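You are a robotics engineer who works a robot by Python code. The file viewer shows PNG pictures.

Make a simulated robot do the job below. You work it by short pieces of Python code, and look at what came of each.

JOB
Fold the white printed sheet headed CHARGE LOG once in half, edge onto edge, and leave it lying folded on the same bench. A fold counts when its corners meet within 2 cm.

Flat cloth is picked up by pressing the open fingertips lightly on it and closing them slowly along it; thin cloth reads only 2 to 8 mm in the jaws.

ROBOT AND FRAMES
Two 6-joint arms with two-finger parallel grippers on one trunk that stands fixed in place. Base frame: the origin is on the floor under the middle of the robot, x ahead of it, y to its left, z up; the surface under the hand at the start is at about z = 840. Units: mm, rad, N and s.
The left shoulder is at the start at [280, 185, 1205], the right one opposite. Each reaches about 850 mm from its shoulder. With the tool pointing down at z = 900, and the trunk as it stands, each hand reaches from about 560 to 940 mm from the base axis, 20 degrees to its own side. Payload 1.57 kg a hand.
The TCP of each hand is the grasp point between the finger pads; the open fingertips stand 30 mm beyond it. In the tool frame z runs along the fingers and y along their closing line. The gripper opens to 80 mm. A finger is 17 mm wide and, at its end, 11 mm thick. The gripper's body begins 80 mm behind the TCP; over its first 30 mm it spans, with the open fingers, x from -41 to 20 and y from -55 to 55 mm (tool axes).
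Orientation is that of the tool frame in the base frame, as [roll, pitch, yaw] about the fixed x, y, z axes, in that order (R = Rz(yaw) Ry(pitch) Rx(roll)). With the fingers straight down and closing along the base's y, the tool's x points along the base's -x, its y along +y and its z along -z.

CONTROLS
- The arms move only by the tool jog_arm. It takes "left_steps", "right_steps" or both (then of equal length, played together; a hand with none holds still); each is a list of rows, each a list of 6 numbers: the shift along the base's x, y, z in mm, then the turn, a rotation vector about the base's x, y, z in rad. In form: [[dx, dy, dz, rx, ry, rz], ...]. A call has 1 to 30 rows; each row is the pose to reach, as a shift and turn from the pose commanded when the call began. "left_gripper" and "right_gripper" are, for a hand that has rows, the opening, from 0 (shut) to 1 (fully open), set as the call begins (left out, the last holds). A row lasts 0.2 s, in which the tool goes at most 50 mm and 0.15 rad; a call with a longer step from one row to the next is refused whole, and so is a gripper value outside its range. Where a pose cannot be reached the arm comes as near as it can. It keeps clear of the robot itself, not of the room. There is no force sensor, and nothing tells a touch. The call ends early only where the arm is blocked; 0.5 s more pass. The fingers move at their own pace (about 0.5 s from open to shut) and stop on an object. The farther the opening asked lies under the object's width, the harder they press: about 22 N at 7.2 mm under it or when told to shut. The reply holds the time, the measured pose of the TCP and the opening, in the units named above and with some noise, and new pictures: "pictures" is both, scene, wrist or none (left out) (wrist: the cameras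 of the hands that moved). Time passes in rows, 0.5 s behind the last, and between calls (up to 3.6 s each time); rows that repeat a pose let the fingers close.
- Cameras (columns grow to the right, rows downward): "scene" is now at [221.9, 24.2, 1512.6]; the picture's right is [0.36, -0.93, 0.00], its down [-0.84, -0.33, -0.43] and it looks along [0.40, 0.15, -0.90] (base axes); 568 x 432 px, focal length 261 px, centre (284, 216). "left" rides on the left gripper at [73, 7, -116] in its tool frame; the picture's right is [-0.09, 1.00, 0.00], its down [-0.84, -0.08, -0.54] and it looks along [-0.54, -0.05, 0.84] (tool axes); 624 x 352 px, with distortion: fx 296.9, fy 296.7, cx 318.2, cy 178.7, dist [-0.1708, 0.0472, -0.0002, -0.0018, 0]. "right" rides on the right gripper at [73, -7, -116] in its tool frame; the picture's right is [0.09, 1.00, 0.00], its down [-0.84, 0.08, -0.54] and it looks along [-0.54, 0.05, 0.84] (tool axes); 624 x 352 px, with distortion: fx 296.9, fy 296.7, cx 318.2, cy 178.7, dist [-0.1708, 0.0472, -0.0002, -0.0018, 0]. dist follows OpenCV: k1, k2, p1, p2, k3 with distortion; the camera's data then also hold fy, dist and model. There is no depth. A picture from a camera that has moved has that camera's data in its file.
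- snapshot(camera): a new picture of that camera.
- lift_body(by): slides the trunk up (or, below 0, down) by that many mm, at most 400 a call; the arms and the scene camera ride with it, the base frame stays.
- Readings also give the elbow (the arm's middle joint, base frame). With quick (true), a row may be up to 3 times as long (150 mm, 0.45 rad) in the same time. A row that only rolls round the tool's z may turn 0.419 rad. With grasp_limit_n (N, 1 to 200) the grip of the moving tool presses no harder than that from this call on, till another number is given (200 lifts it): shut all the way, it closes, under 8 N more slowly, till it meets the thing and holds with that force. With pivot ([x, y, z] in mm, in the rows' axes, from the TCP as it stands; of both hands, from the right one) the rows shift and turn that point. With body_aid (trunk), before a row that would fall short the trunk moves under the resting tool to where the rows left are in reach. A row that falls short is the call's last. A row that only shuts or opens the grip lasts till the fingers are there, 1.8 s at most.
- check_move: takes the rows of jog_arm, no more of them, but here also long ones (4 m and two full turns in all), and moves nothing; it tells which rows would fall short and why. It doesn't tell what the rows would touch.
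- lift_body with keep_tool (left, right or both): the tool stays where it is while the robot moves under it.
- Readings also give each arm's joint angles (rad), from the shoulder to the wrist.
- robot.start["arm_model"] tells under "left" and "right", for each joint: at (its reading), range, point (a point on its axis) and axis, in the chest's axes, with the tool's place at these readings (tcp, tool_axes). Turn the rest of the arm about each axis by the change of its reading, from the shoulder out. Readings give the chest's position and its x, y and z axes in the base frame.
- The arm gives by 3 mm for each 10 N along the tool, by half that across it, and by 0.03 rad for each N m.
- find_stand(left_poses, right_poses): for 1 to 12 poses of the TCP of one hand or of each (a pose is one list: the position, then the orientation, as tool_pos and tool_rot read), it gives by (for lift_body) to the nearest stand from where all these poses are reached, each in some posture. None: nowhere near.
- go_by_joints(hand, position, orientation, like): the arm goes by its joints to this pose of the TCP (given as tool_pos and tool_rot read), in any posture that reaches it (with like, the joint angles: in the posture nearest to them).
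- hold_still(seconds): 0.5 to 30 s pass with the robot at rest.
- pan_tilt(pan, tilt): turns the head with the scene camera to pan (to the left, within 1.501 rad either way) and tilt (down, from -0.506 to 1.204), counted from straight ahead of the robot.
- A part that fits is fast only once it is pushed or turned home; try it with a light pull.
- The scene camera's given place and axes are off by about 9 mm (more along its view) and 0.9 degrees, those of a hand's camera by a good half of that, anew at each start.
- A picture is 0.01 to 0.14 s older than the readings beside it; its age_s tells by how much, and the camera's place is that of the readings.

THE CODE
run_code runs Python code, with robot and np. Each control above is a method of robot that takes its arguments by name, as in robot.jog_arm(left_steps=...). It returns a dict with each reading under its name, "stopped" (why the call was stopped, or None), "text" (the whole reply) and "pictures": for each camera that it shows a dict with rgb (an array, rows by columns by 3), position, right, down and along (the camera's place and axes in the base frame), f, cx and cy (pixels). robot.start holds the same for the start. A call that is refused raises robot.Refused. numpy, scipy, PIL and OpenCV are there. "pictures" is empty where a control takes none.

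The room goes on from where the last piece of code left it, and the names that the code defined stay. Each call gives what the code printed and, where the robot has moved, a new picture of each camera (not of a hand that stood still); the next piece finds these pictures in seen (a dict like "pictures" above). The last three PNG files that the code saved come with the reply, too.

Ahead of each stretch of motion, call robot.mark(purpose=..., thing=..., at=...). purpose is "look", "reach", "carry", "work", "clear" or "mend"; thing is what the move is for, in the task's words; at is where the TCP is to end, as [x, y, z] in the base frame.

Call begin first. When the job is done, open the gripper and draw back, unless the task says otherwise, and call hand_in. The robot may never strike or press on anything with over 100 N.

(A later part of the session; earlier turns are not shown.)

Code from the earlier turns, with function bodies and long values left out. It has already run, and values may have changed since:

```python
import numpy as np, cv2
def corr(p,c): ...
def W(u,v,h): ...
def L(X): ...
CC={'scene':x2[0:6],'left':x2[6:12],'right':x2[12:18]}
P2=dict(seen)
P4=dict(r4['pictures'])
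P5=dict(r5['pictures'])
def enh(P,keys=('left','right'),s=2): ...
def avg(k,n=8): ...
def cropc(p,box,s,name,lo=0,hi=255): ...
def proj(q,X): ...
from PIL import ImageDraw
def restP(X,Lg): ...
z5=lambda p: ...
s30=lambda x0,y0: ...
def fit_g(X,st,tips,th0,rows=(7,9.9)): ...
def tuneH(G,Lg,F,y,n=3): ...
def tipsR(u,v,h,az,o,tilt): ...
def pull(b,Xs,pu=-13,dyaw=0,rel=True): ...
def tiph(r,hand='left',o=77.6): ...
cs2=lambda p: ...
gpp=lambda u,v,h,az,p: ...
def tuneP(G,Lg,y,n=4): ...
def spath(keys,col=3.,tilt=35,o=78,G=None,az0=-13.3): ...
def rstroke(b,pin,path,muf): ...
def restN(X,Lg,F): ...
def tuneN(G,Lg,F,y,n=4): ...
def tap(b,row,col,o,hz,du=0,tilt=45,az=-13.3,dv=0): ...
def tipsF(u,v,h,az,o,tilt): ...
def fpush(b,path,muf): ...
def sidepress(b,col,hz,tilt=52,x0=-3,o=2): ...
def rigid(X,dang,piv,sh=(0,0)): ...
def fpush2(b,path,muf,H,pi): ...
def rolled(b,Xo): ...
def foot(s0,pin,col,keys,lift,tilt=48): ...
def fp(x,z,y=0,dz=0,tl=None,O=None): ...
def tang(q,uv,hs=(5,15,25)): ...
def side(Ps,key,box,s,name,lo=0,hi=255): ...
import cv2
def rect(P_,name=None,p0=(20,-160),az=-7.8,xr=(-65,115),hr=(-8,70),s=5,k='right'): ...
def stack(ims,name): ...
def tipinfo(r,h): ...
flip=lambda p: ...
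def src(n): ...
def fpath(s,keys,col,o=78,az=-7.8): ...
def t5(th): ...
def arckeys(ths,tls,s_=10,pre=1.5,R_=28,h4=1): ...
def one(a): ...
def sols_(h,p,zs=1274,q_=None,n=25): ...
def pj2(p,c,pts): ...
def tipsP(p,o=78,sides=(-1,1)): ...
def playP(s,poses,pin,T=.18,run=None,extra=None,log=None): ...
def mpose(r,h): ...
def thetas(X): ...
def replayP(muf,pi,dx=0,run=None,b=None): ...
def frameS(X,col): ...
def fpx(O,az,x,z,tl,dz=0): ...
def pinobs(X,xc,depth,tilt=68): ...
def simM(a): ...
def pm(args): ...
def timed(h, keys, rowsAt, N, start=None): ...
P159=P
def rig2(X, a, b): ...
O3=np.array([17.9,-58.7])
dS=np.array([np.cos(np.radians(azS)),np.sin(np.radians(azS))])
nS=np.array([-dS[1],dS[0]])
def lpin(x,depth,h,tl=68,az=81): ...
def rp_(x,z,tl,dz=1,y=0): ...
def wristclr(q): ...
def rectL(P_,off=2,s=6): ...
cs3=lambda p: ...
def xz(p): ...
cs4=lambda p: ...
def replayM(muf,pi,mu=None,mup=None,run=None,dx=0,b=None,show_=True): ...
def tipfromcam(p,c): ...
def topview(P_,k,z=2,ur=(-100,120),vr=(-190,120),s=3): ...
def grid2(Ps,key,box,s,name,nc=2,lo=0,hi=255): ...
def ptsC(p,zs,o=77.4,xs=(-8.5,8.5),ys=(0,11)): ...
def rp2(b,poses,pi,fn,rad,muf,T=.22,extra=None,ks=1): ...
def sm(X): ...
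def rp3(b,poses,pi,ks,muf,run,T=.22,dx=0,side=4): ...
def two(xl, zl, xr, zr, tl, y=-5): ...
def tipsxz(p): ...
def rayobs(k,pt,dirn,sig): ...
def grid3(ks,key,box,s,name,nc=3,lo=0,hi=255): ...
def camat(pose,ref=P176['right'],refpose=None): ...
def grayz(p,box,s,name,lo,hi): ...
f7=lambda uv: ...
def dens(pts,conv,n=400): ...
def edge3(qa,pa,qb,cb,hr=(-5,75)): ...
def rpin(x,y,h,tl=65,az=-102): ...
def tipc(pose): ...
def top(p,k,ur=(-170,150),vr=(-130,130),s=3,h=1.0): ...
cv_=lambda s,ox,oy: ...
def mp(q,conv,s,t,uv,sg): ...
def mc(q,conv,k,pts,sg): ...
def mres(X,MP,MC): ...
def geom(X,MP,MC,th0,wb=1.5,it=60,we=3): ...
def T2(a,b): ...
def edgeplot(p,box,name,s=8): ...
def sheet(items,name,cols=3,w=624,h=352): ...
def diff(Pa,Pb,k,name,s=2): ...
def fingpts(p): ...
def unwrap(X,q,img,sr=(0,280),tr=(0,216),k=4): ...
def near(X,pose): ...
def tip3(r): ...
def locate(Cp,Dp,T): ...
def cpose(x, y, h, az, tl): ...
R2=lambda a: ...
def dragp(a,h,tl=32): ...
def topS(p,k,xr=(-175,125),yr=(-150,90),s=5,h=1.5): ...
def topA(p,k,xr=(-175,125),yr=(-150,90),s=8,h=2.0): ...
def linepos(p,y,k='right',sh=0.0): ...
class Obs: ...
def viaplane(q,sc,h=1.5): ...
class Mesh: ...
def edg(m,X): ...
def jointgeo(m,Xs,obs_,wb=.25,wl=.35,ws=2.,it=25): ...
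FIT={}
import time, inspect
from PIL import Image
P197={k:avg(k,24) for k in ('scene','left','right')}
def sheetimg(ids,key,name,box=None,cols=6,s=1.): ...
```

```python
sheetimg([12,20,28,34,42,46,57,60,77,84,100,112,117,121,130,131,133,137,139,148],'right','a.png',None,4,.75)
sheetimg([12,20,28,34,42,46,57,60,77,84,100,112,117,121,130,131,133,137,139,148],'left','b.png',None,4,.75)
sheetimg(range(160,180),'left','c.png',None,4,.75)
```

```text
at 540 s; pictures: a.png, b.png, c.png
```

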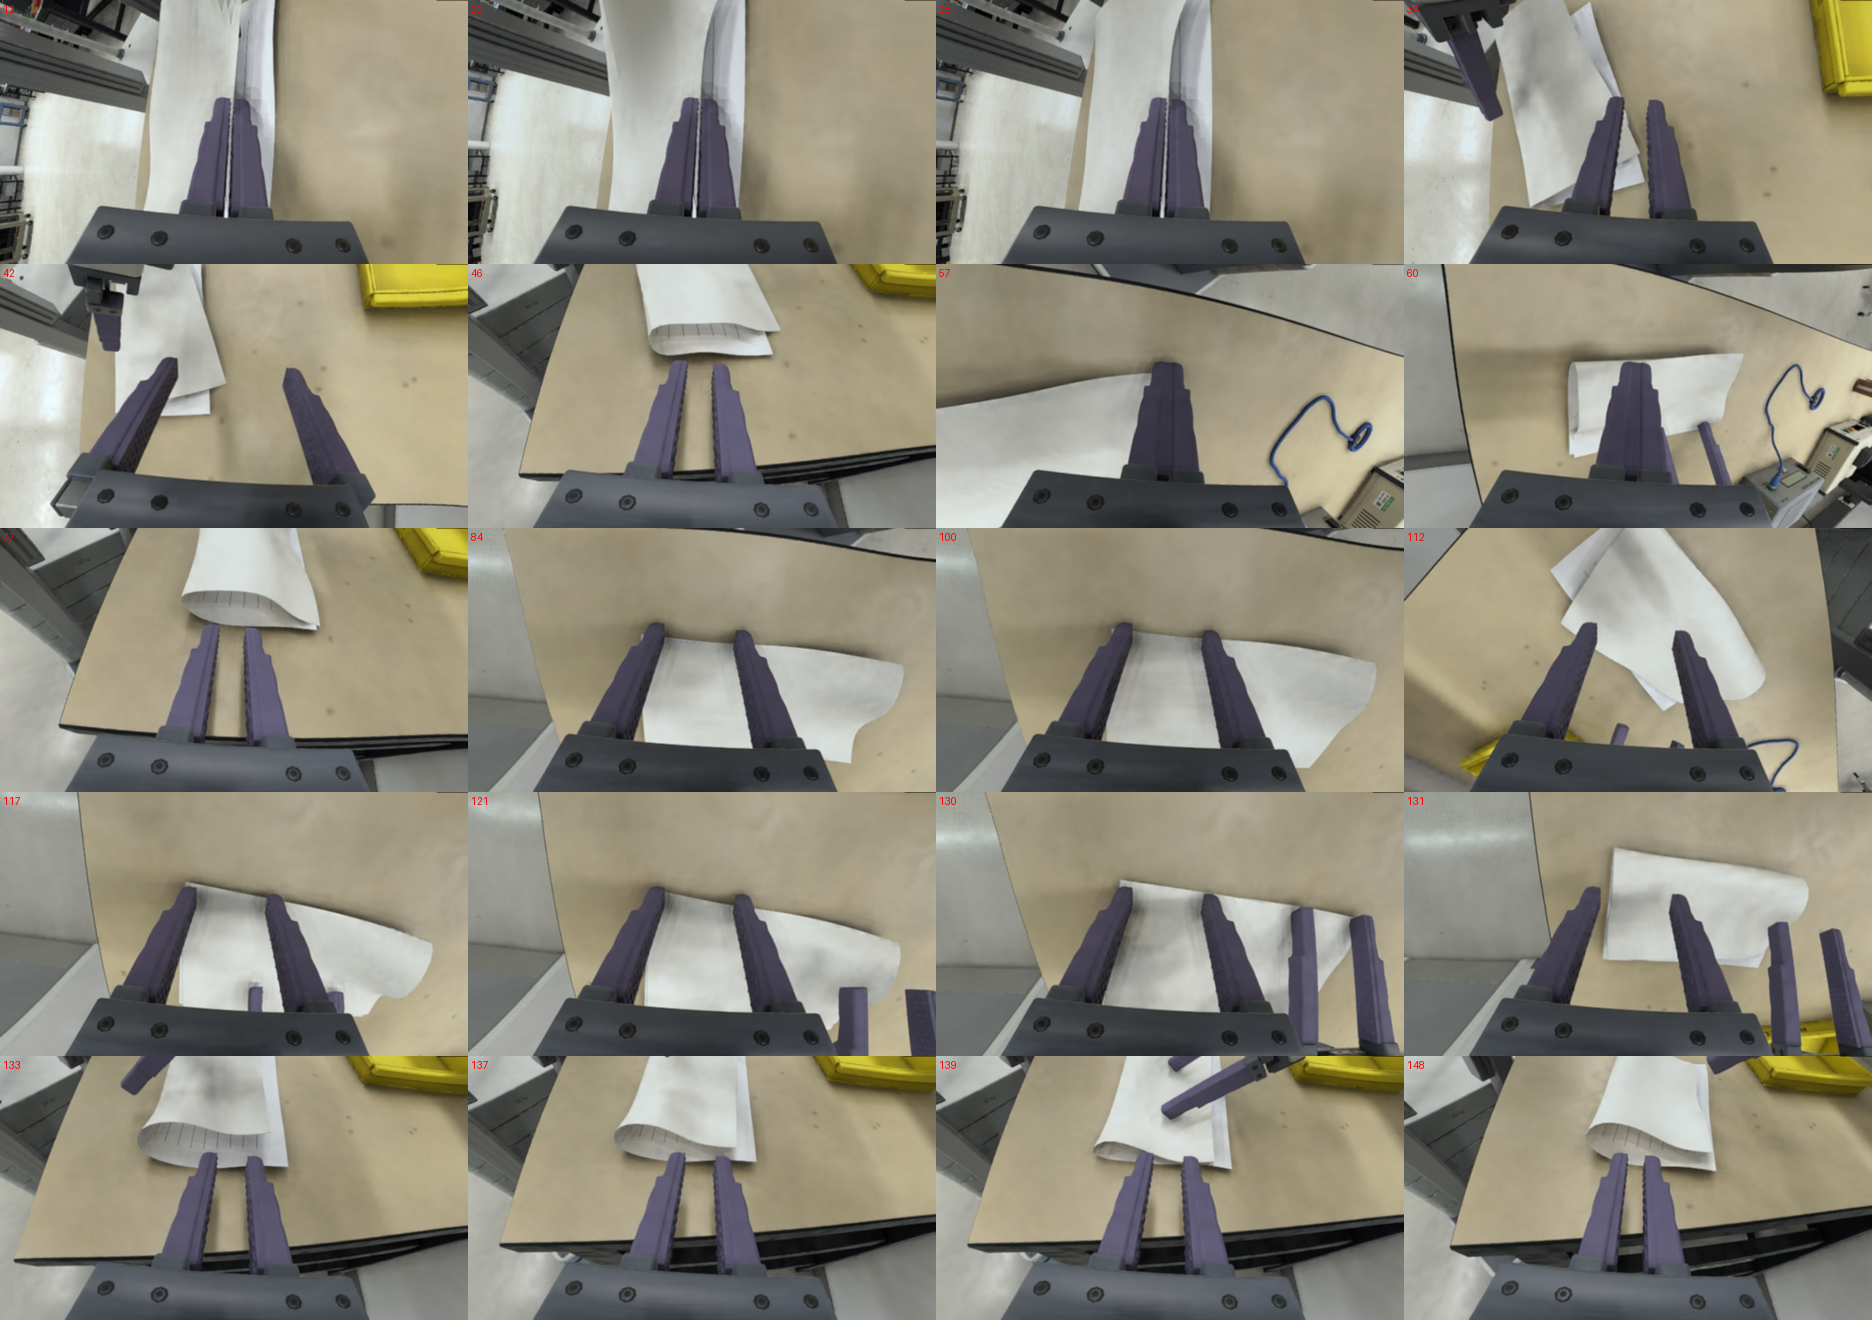

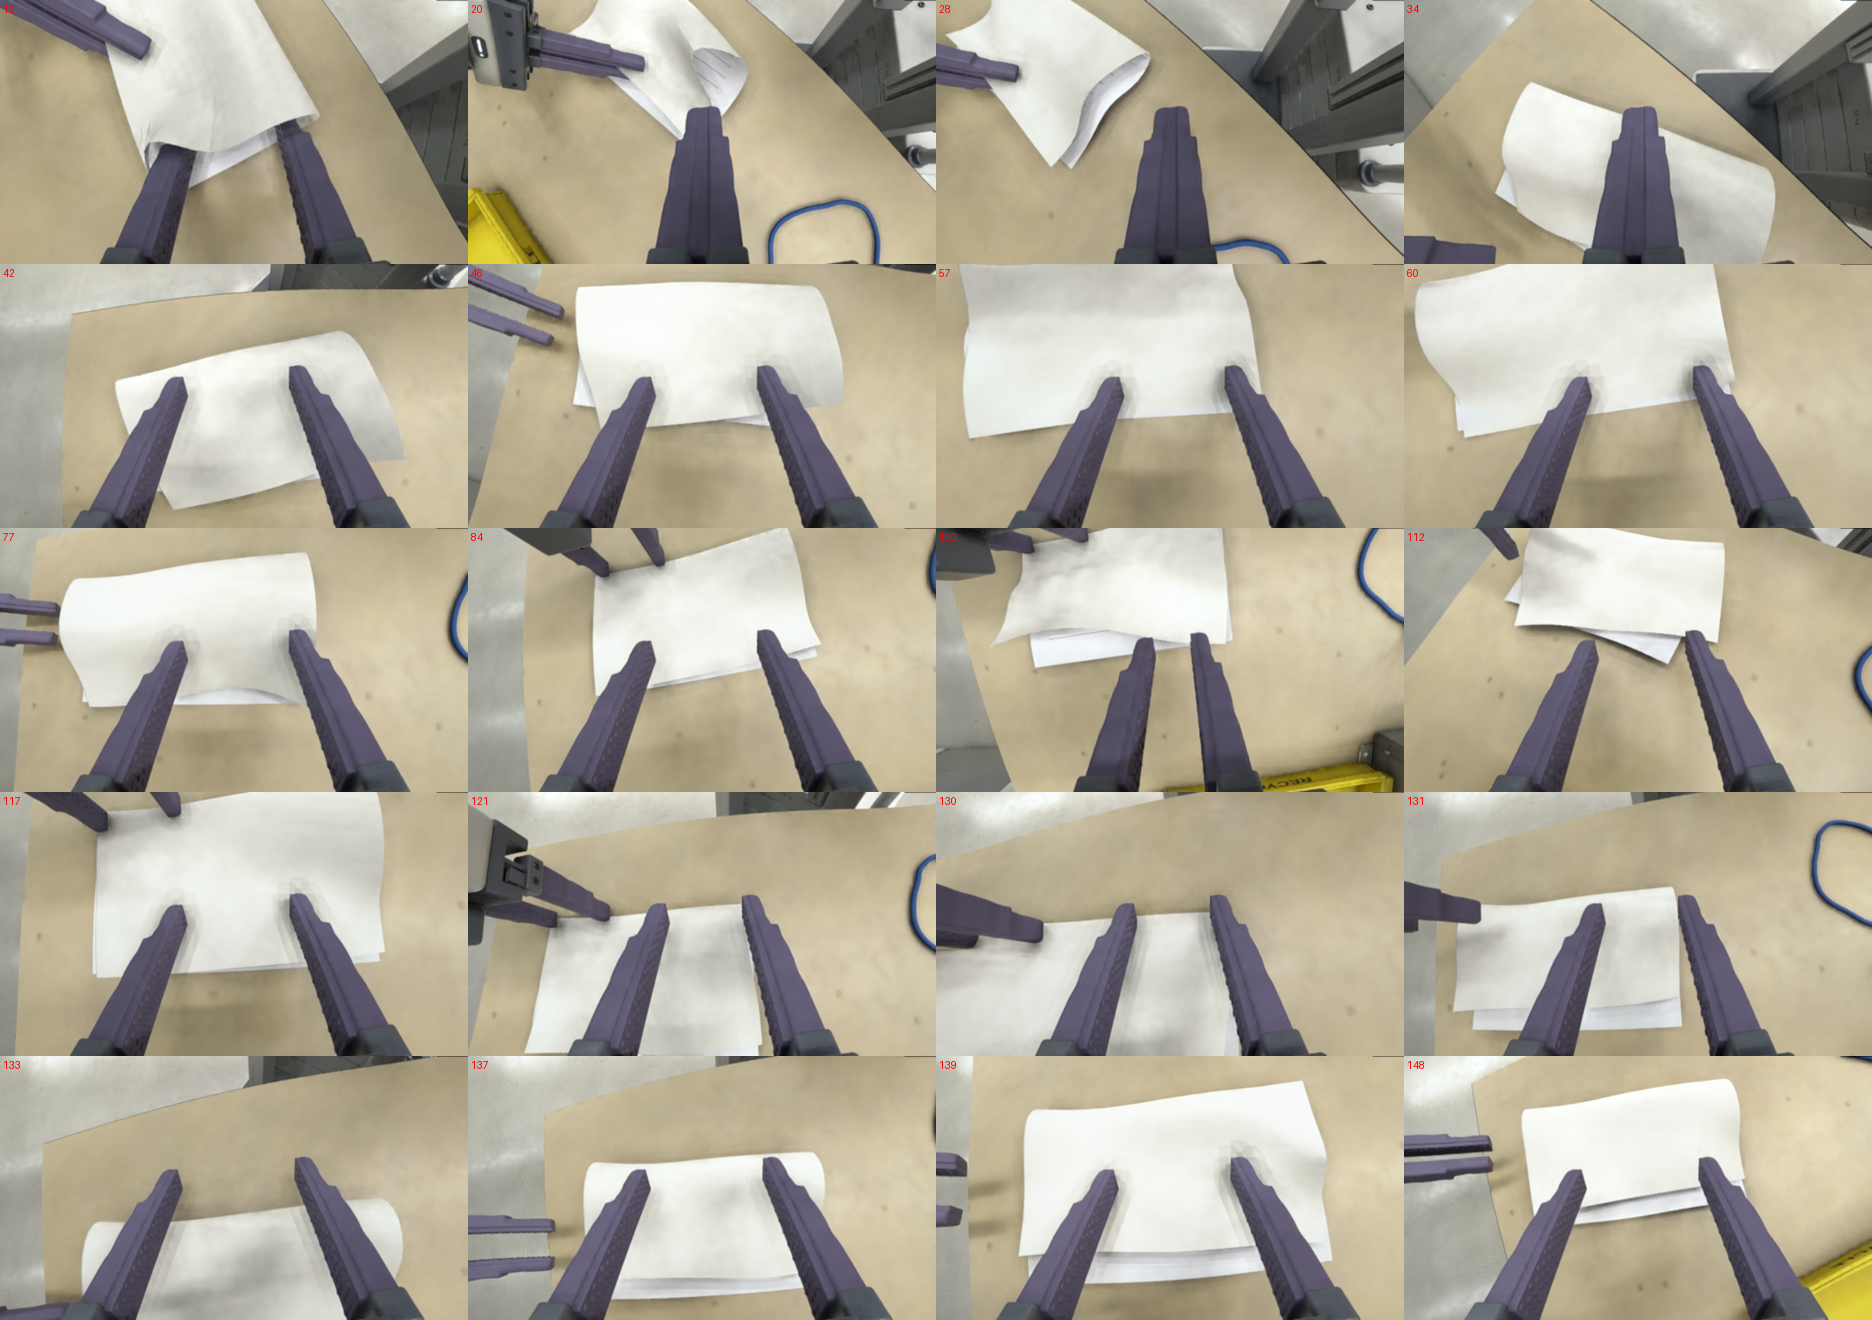

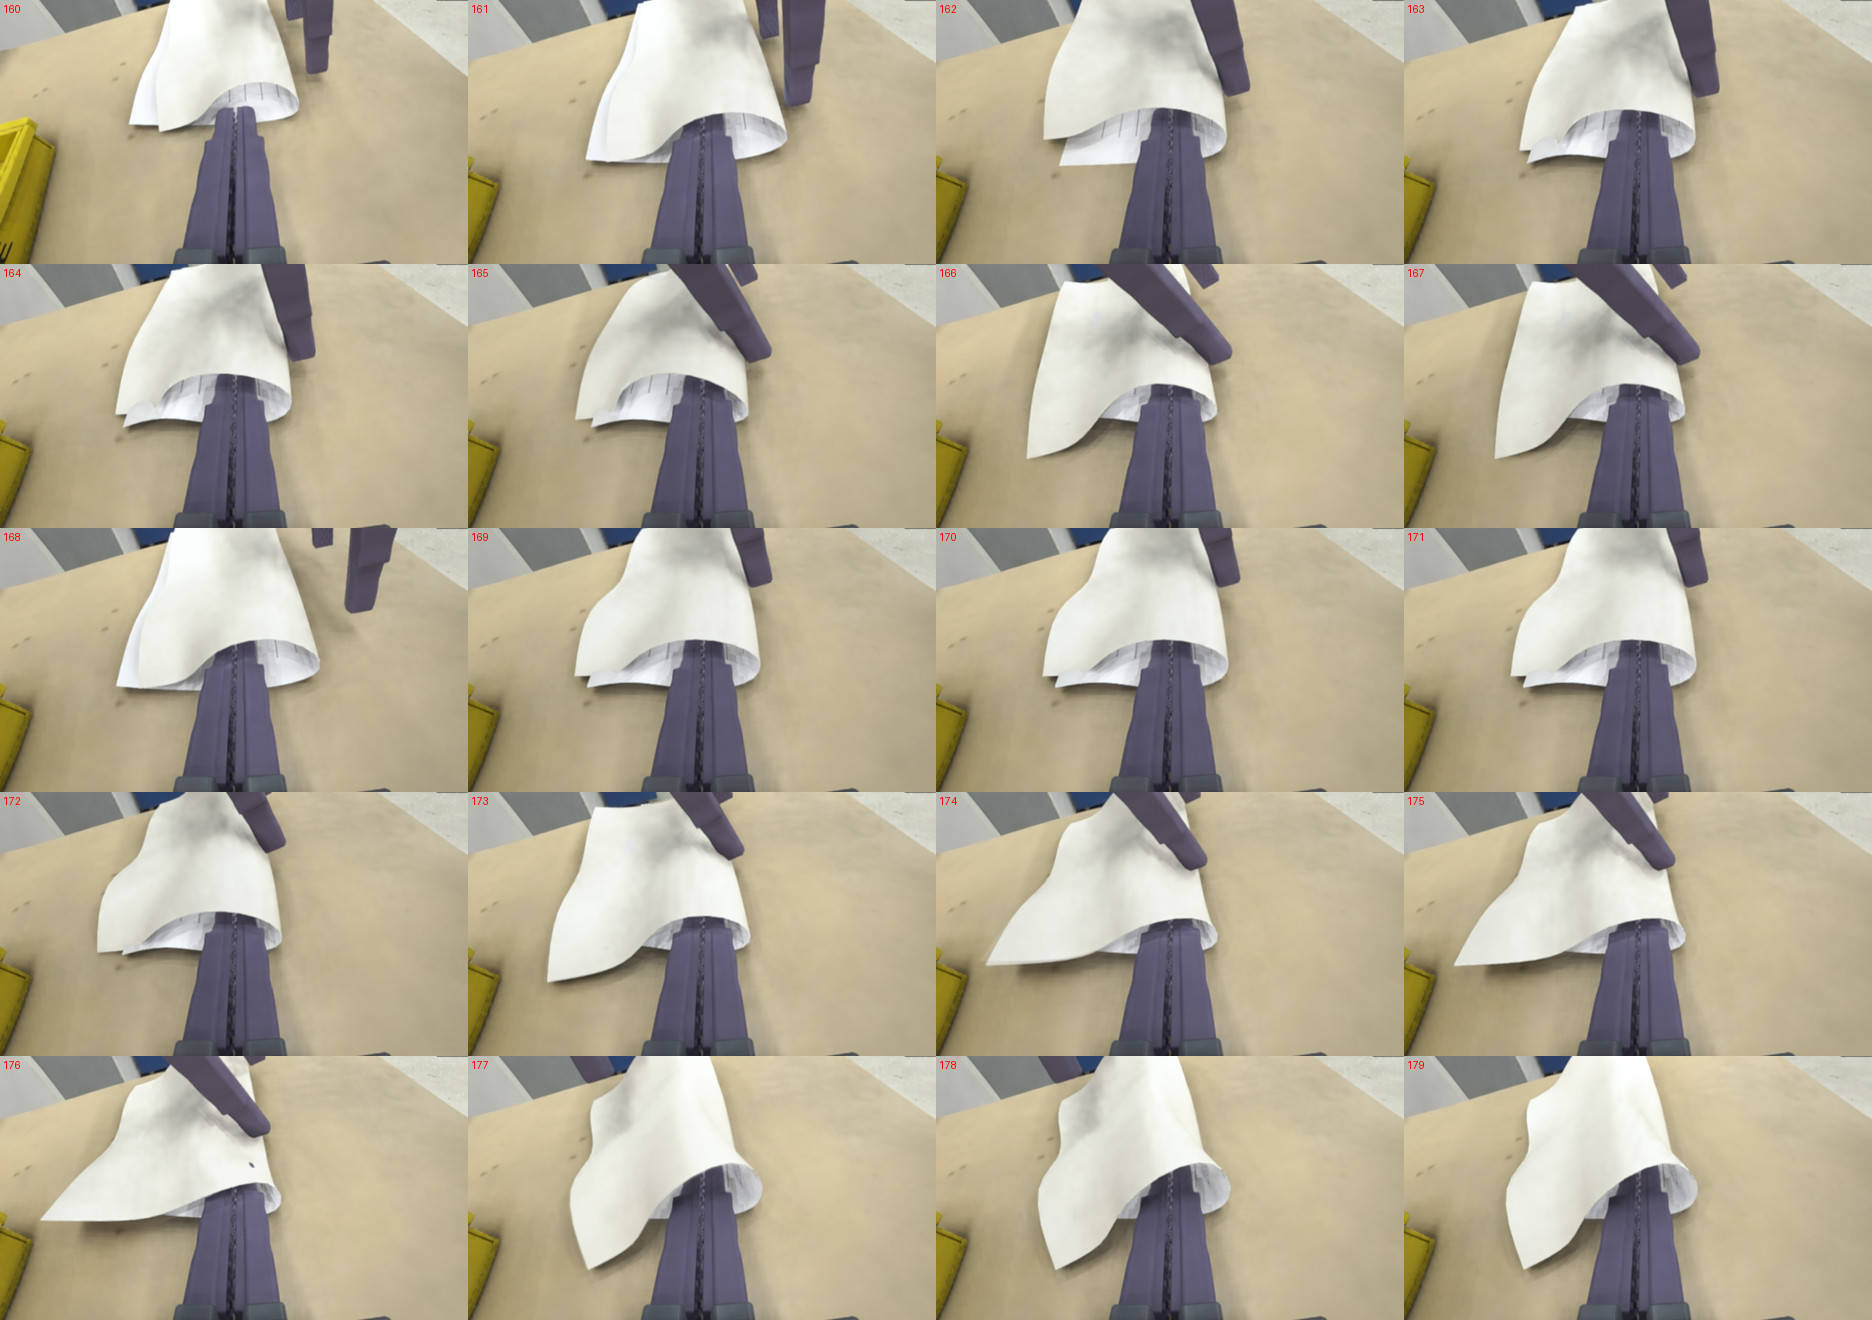

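```python
import scipy.linalg as sla, scipy.sparse as sp
def toS(X): return np.c_[(X[:,:2]-O3)@dS,(X[:,:2]-O3)@nS,X[:,2]]
def fromS(Y): return np.c_[O3+Y[:,:1]*dS+Y[:,1:2]*nS,Y[:,2]]
class Sim:
    def __init__(s,m,Lr,ell=37.,ke=60.,mu=.6,mus=.4):
        s.m=m;s.Lr=Lr.copy();s.kb=ell**3/754.;s.ke=ke;s.mu=mu;s.mus=mus;s.H0=np.kron(m.Q,np.eye(3))*s.kb;s.kc=20.;s.row=np.arange(m.N)//m.nj;s.trow=s.row[m.T].mean(1);s.f0=np.zeros((m.N,3))
        E=m.E;ia=(E[:,0,None]*3+np.arange(3));ib=(E[:,1,None]*3+np.arange(3));n=m.N*3
        s.ix=np.concatenate([(p[:,:,None]*n+q[:,None,:]).ravel() for p,q in((ia,ia),(ib,ib),(ia,ib),(ib,ia))]);s.top=1
    def pairs(s,X):
        # vertex over/under triangle of the other half, along z
        m=s.m;A=X[m.T[:,0],:2];B=X[m.T[:,1],:2]-A;C=X[m.T[:,2],:2]-A;det=B[:,0]*C[:,1]-B[:,1]*C[:,0];det=np.where(abs(det)<60,np.nan,det)
        d=X[:,None,:2]-A[None];b=(d[...,0]*C[:,1]-d[...,1]*C[:,0])/det;c=(B[:,0]*d[...,1]-B[:,1]*d[...,0])/det
        dr=s.row[:,None]-s.trow[None];ok=(b>=-.02)&(c>=-.02)&(b+c<=1.02)&(abs(dr)>1.6)
        v,t=np.nonzero(ok)
        Wt=np.zeros((len(v),m.N));r=np.arange(len(v));Wt[r,v]=1;Wt[r,m.T[t,0]]-=1-b[v,t]-c[v,t];Wt[r,m.T[t,1]]-=b[v,t];Wt[r,m.T[t,2]]-=c[v,t]
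        return Wt*(np.sign(dr[v,t])*s.top)[:,None]
    def step(s,X0,hold=None,visc=.03,it=3,ceil=None):
        m=s.m;X=X0.copy();n=m.N*3;Wp=s.pairs(X0) if s.top else np.zeros((0,m.N));gap=Wp@X0[:,2];Wp=Wp[gap>-8];gap=gap[gap>-8]
        Nb=s.kc*np.maximum(1-X0[:,2],0);Ns=s.kc*np.maximum(2-gap,0);eps=.03
        Wf=np.vstack([np.eye(m.N)[Nb>0],Wp[Ns>0]]);Ff=np.r_[s.mu*np.minimum(Nb[Nb>0],30),s.mus*np.minimum(Ns[Ns>0],30)]
        def En(X):
            e=m.D@X;l=np.linalg.norm(e,axis=1);sl=np.sqrt(((Wf@(X-X0)[:,:2])**2).sum(1)+eps**2)
            E=.5*s.kb*np.sum(X*(m.Q@X))+X[:,2].sum()+.5*s.ke*((l-s.Lr)**2).sum()+.5*visc*((X-X0)**2).sum()+.5*s.kc*(np.maximum(1-X[:,2],0)**2).sum()+.5*s.kc*(np.maximum(2-Wp@X[:,2],0)**2).sum()+Ff@sl-np.sum(s.f0*X)
            for w,p,k in hold or []: E+=.5*np.sum(k*(w@X-p)**2)
            if ceil is not None: E+=.5*s.kc*(np.maximum(ceil[0]@X[:,2]-ceil[1],0)**2).sum()
            return E
        for _ in range(it):
            e=m.D@X;l=np.linalg.norm(e,axis=1);u=e/l[:,None];f=s.ke*(l-s.Lr)
            g=s.kb*m.Q@X+m.D.T@(f[:,None]*u)+visc*(X-X0)-s.f0;g[:,2]+=1
            uu=u[:,:,None]*u[:,None,:];Bk=(s.ke*uu+np.maximum(f/l,0)[:,None,None]*(np.eye(3)-uu)).ravel()
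            H=s.H0+np.bincount(s.ix,np.r_[Bk,Bk,-Bk,-Bk],n*n).reshape(n,n);H[np.diag_indices(n)]+=visc
            a=X[:,2]<1;g[a,2]+=s.kc*(X[a,2]-1);i=np.nonzero(a)[0]*3+2;H[i,i]+=s.kc
            gp_=Wp@X[:,2]-2;Wa=Wp[gp_<0];g[:,2]+=s.kc*Wa.T@gp_[gp_<0];H[2::3,2::3]+=s.kc*Wa.T@Wa
            if ceil is not None:
                gp_=ceil[0]@X[:,2]-ceil[1];Wa=ceil[0][gp_>0];g[:,2]+=s.kc*Wa.T@gp_[gp_>0];H[2::3,2::3]+=s.kc*Wa.T@Wa
            d=Wf@(X-X0)[:,:2];c=Ff/np.sqrt((d**2).sum(1)+eps**2);g[:,:2]+=Wf.T@(c[:,None]*d);Hf=Wf.T@(c[:,None]*Wf);H[0::3,0::3]+=Hf;H[1::3,1::3]+=Hf
            for w,p,k in hold or []:
                k=k*np.ones(3);g+=np.outer(w,k*(w@X-p));ww=np.outer(w,w)
                for a in range(3): H[a::3,a::3]+=k[a]*ww
            dx=-sla.cho_solve(sla.cho_factor(H,check_finite=False),g.ravel(),check_finite=False).reshape(-1,3);E0=En(X);t=1.
            while t>.01 and En(X+t*dx)>E0: t*=.5
            X=X+t*dx
        return X
    def relax(s,X,hold=None,n=150,tol=.01,**k):
        for i in range(n):
            Xn=s.step(X,hold,**k);d=abs(Xn-X).max();X=Xn
            if d<tol and i>5: break
        s.n=i;s.d=d
        return X
def prow(m,Y,rows=None,cols=(0,2,4,6,8)):
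    Y=Y.reshape(m.ni,m.nj,3)
    for i in rows or range(m.ni): print('%2d'%i,' '.join('(%4.0f %4.0f %3.0f)'%tuple(Y[i,j]) for j in cols))
def draw(m,Ys,name,labels=None):
    im=Image.new('RGB',(1300,300*len(Ys)),'white');d=ImageDraw.Draw(im)
    for k,Y in enumerate(Ys):
        G=Y.reshape(m.ni,m.nj,3);oy=300*k
        for j in range(m.nj):
            col=(int(255*(1-j/(m.nj-1))),0,int(255*j/(m.nj-1)))
            d.line([(400+2.2*p[0],oy+280-2.2*p[2]) for p in G[:,j]],fill=col)
            d.line([(1000+1.1*p[0],oy+120-1.1*p[1]) for p in G[:,j]],fill=col)
        for i in range(m.ni): d.line([(1000+1.1*p[0],oy+120-1.1*p[1]) for p in G[i]],fill=(0,int(200*i/m.ni),0))
        d.line([0,oy+280,750,oy+280],fill='gray')
        if labels: d.text((5,oy+5),labels[k],fill='black')
    im.save(name)
t0=time.time();outs=[];labs=[]
for dg in (0,1):
    m,Xs,Lr=FIT[dg];sm=Sim(m,Lr);Y=toS(Xs[0]);pin=[(m.lin(78,24),np.array([33,56,1.]),np.array([1,1,20.]))]
    Y2=sm.relax(Y,pin,n=120);print(dg,sm.n,sm.d,time.time()-t0);outs+=[Y,Y2];labs+=['fit %d'%dg,'relaxed']
draw(m,outs,'a.png',labs)
```

```text
0 119 0.030680728835010385 0.91084885597229
1 119 0.05568045626611173 1.9222643375396729
at 540 s; pictures: a.png
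```

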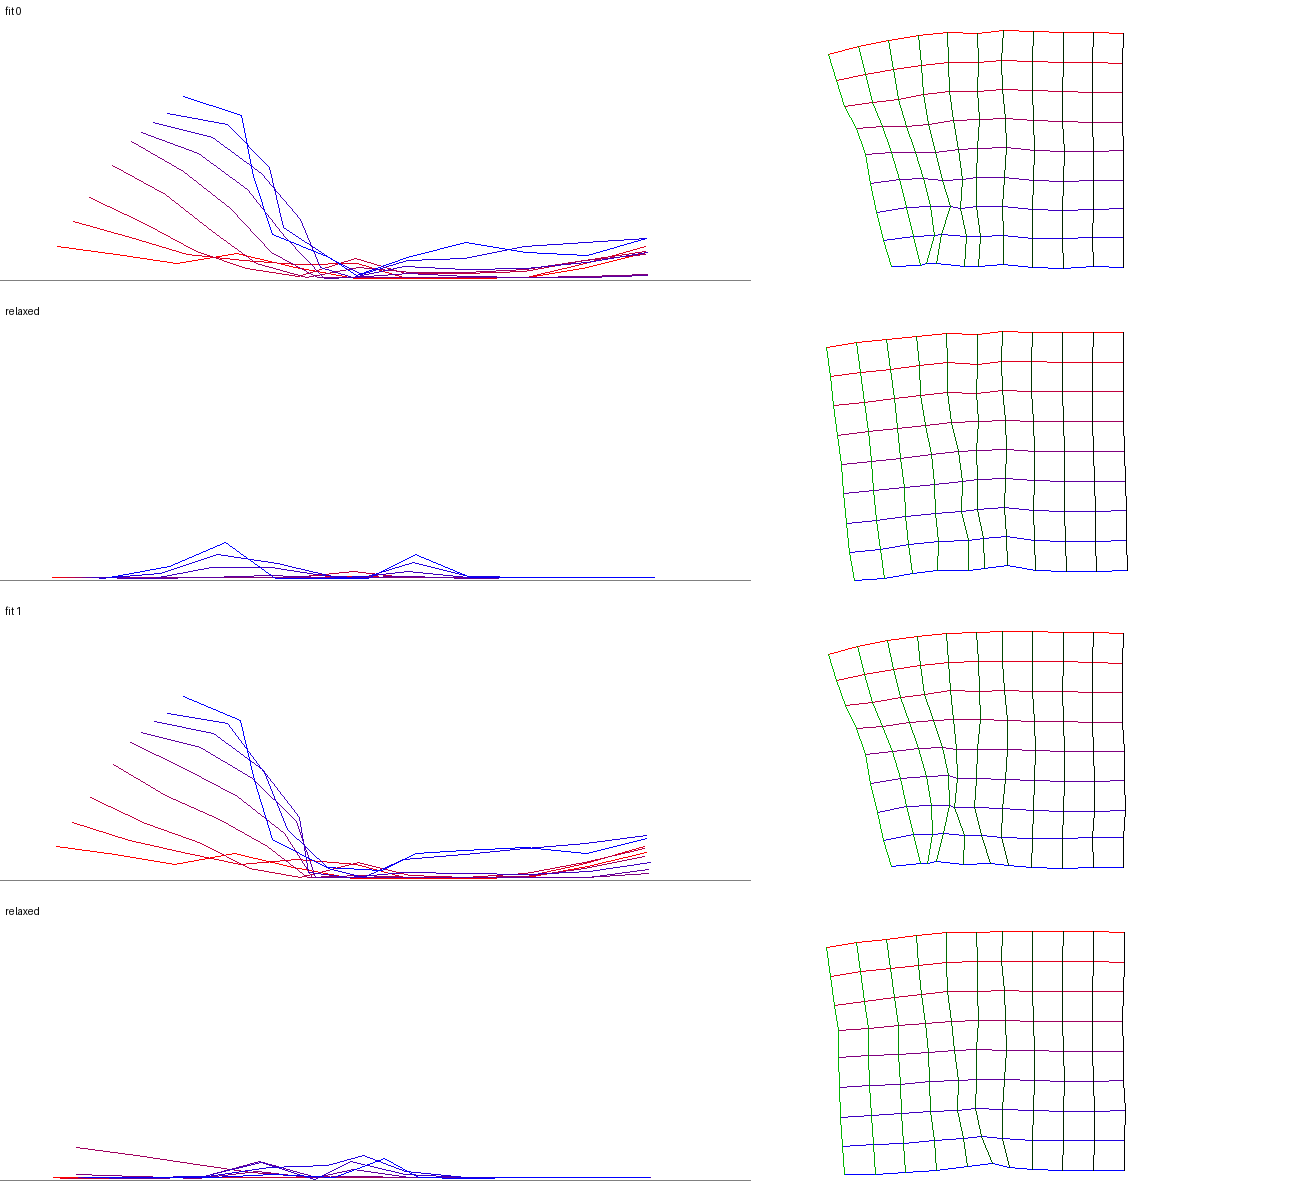

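```python
sheetimg(range(1,13),'right','a.png',None,3,1.)
sheetimg(range(1,13),'left','b.png',None,3,1.)
sheetimg(range(177,195),'right','c.png',None,3,1.)
```

```text
at 540 s; pictures: a.png, b.png
```

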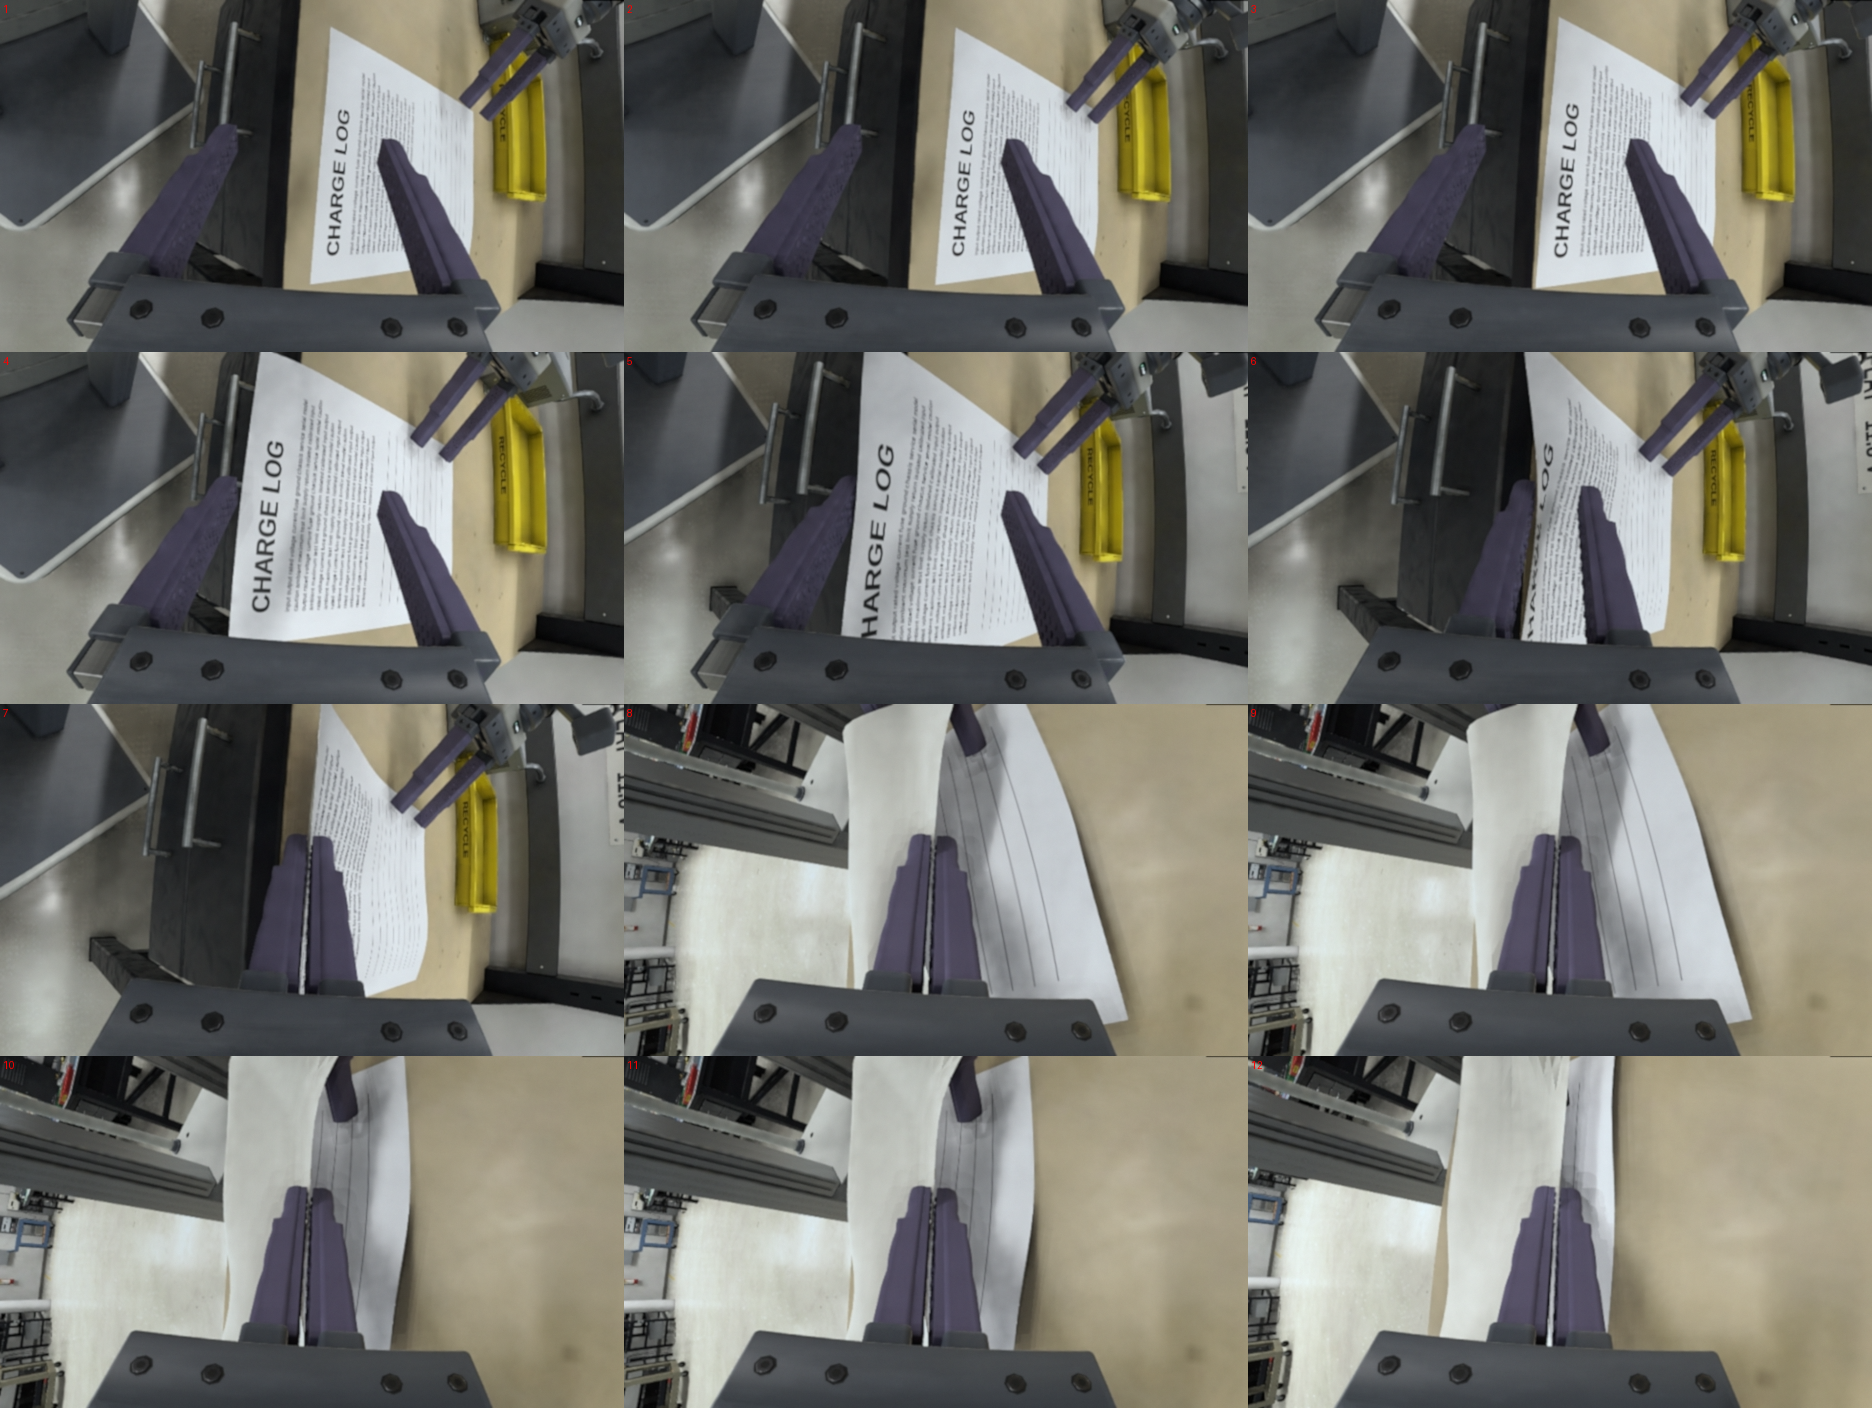

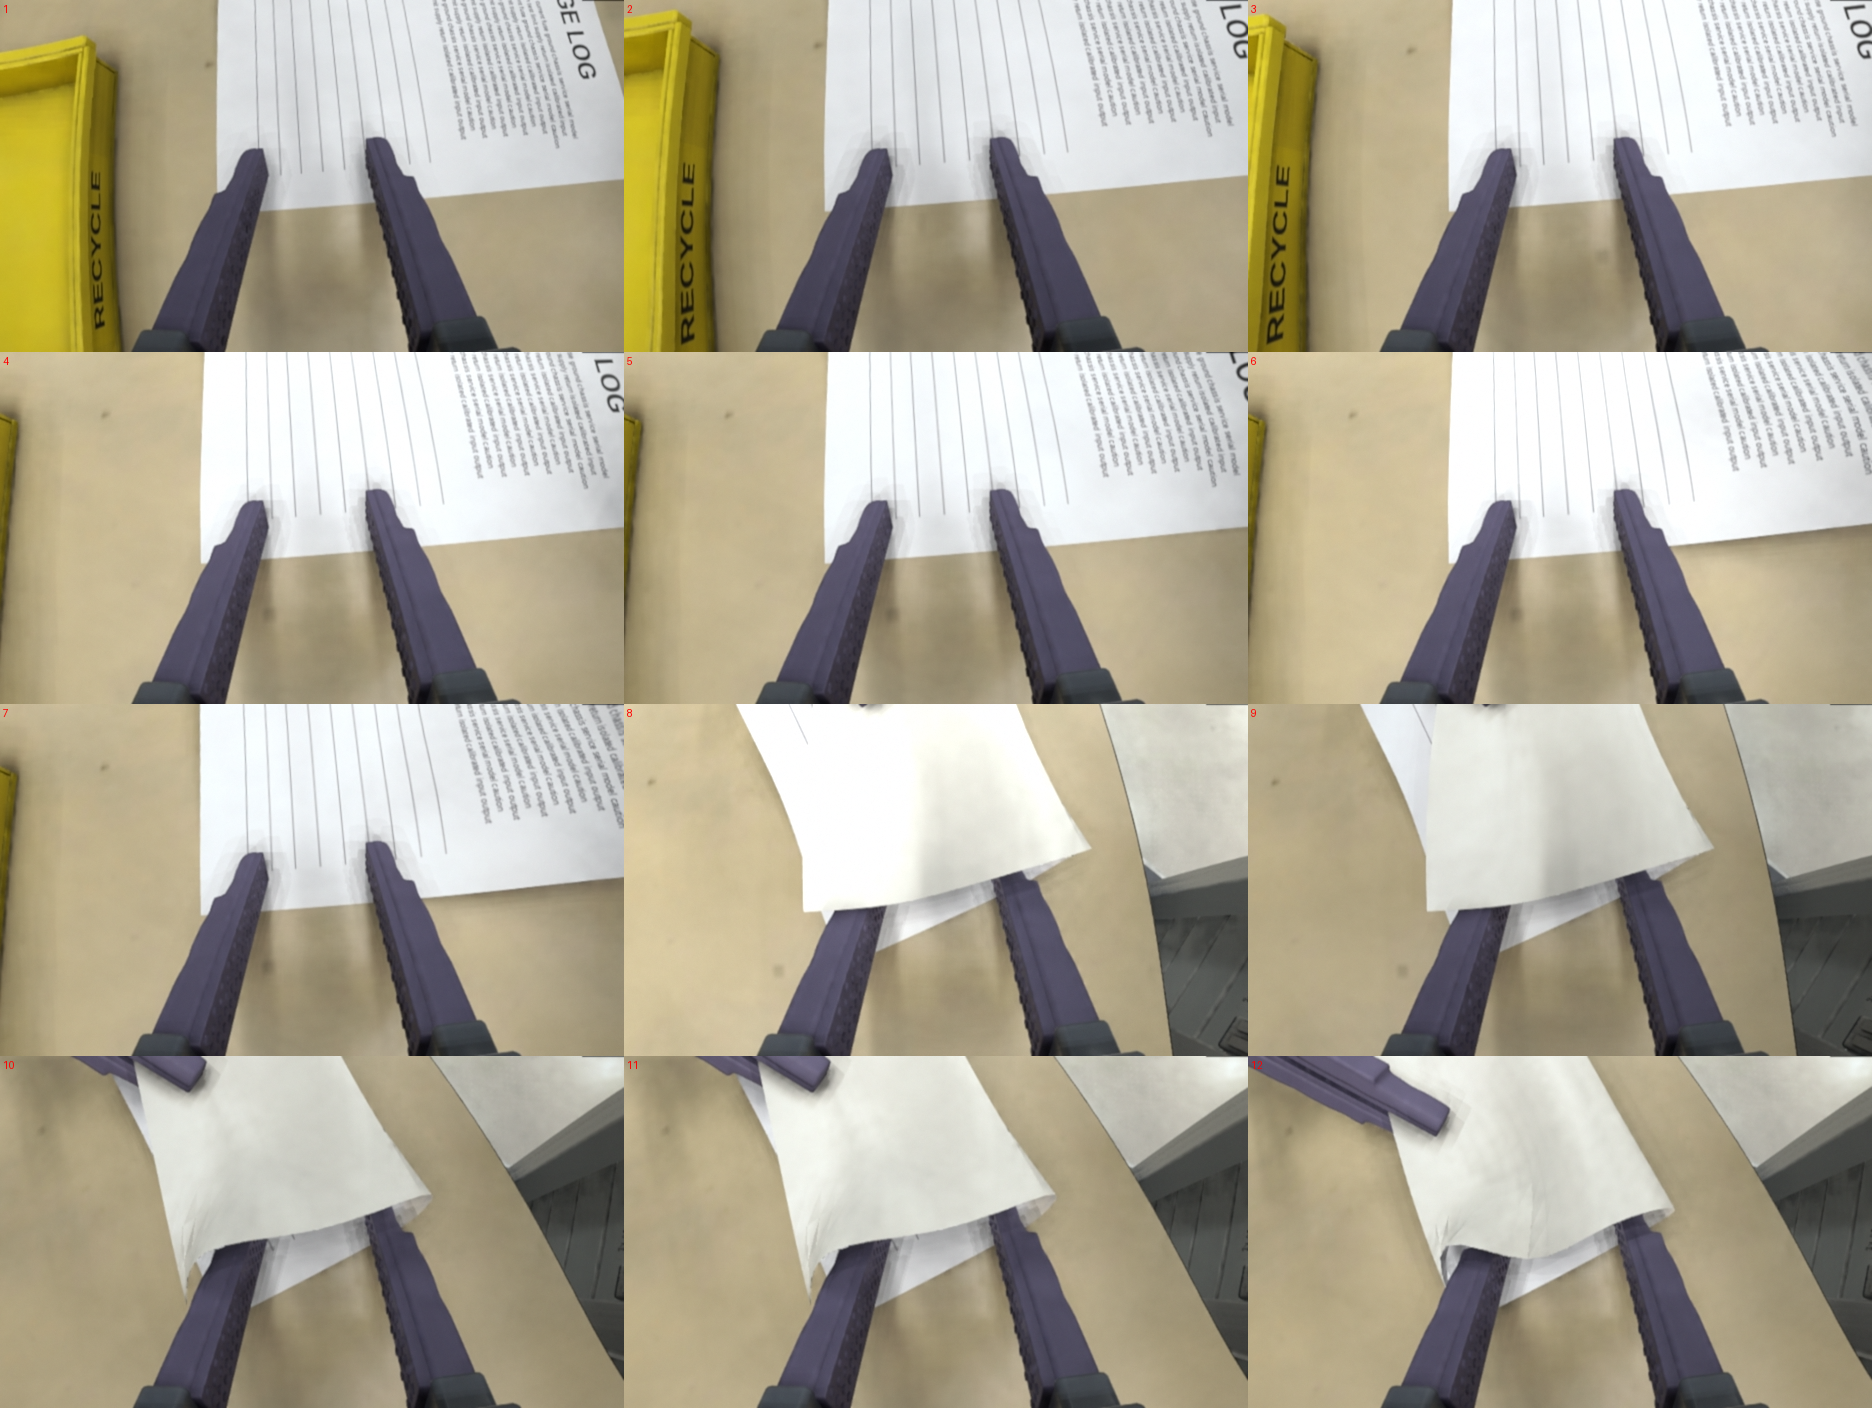

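```python
def topL(p,k,ur,vr,s=4,h=1.):
    q=corr(p,CC[k]);us=np.arange(ur[0],ur[1],1/s);vs=np.arange(vr[1],vr[0],-1/s);XX,YY=np.meshgrid(us,vs);o=W(0,0,0)
    pts=o+XX.reshape(-1,1)*(W(1,0,0)-o)+YY.reshape(-1,1)*(W(0,1,0)-o)+h*(W(0,0,1)-o);uv=proj(q,pts).reshape(*XX.shape,2).astype(np.float32)
    im=Image.fromarray(np.clip(cv2.remap(p['rgb'].astype(np.float32),uv[...,0],uv[...,1],cv2.INTER_CUBIC),0,255).astype(np.uint8));d=ImageDraw.Draw(im)
    for u in range(-240,160,20):
        d.text(((u-ur[0])*s+2,im.height-14),str(u),fill='blue')
        for v in range(-240,200,20): X_=(u-ur[0])*s;Y_=(vr[1]-v)*s;d.line([X_-3,Y_,X_+3,Y_],fill='red');d.line([X_,Y_-3,X_,Y_+3],fill='red')
    for v in range(-240,200,20): d.text((2,(vr[1]-v)*s),str(v),fill='blue')
    return im
ims=[topL(Pn['right'],'right',(-240,-60),(-130,140),3.5) for Pn in (P2,P4,P5)]
out=Image.new('RGB',(sum(i.width for i in ims),ims[0].height));x=0
for i in ims: out.paste(i,(x,0));x+=i.width
out.save('a.png')
for Pn in (P2,P4,P5): print(L(np.array(corr(Pn['right'],CC['right'])['position'])))
sheetimg(range(179,195),'right','c.png',None,4,.7)
```

```text
[-282.79  -43.31  183.94]
[-282.57  -43.37  184.04]
[-283.66  -23.5   143.37]
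at 540 s; pictures: a.png, c.png
```

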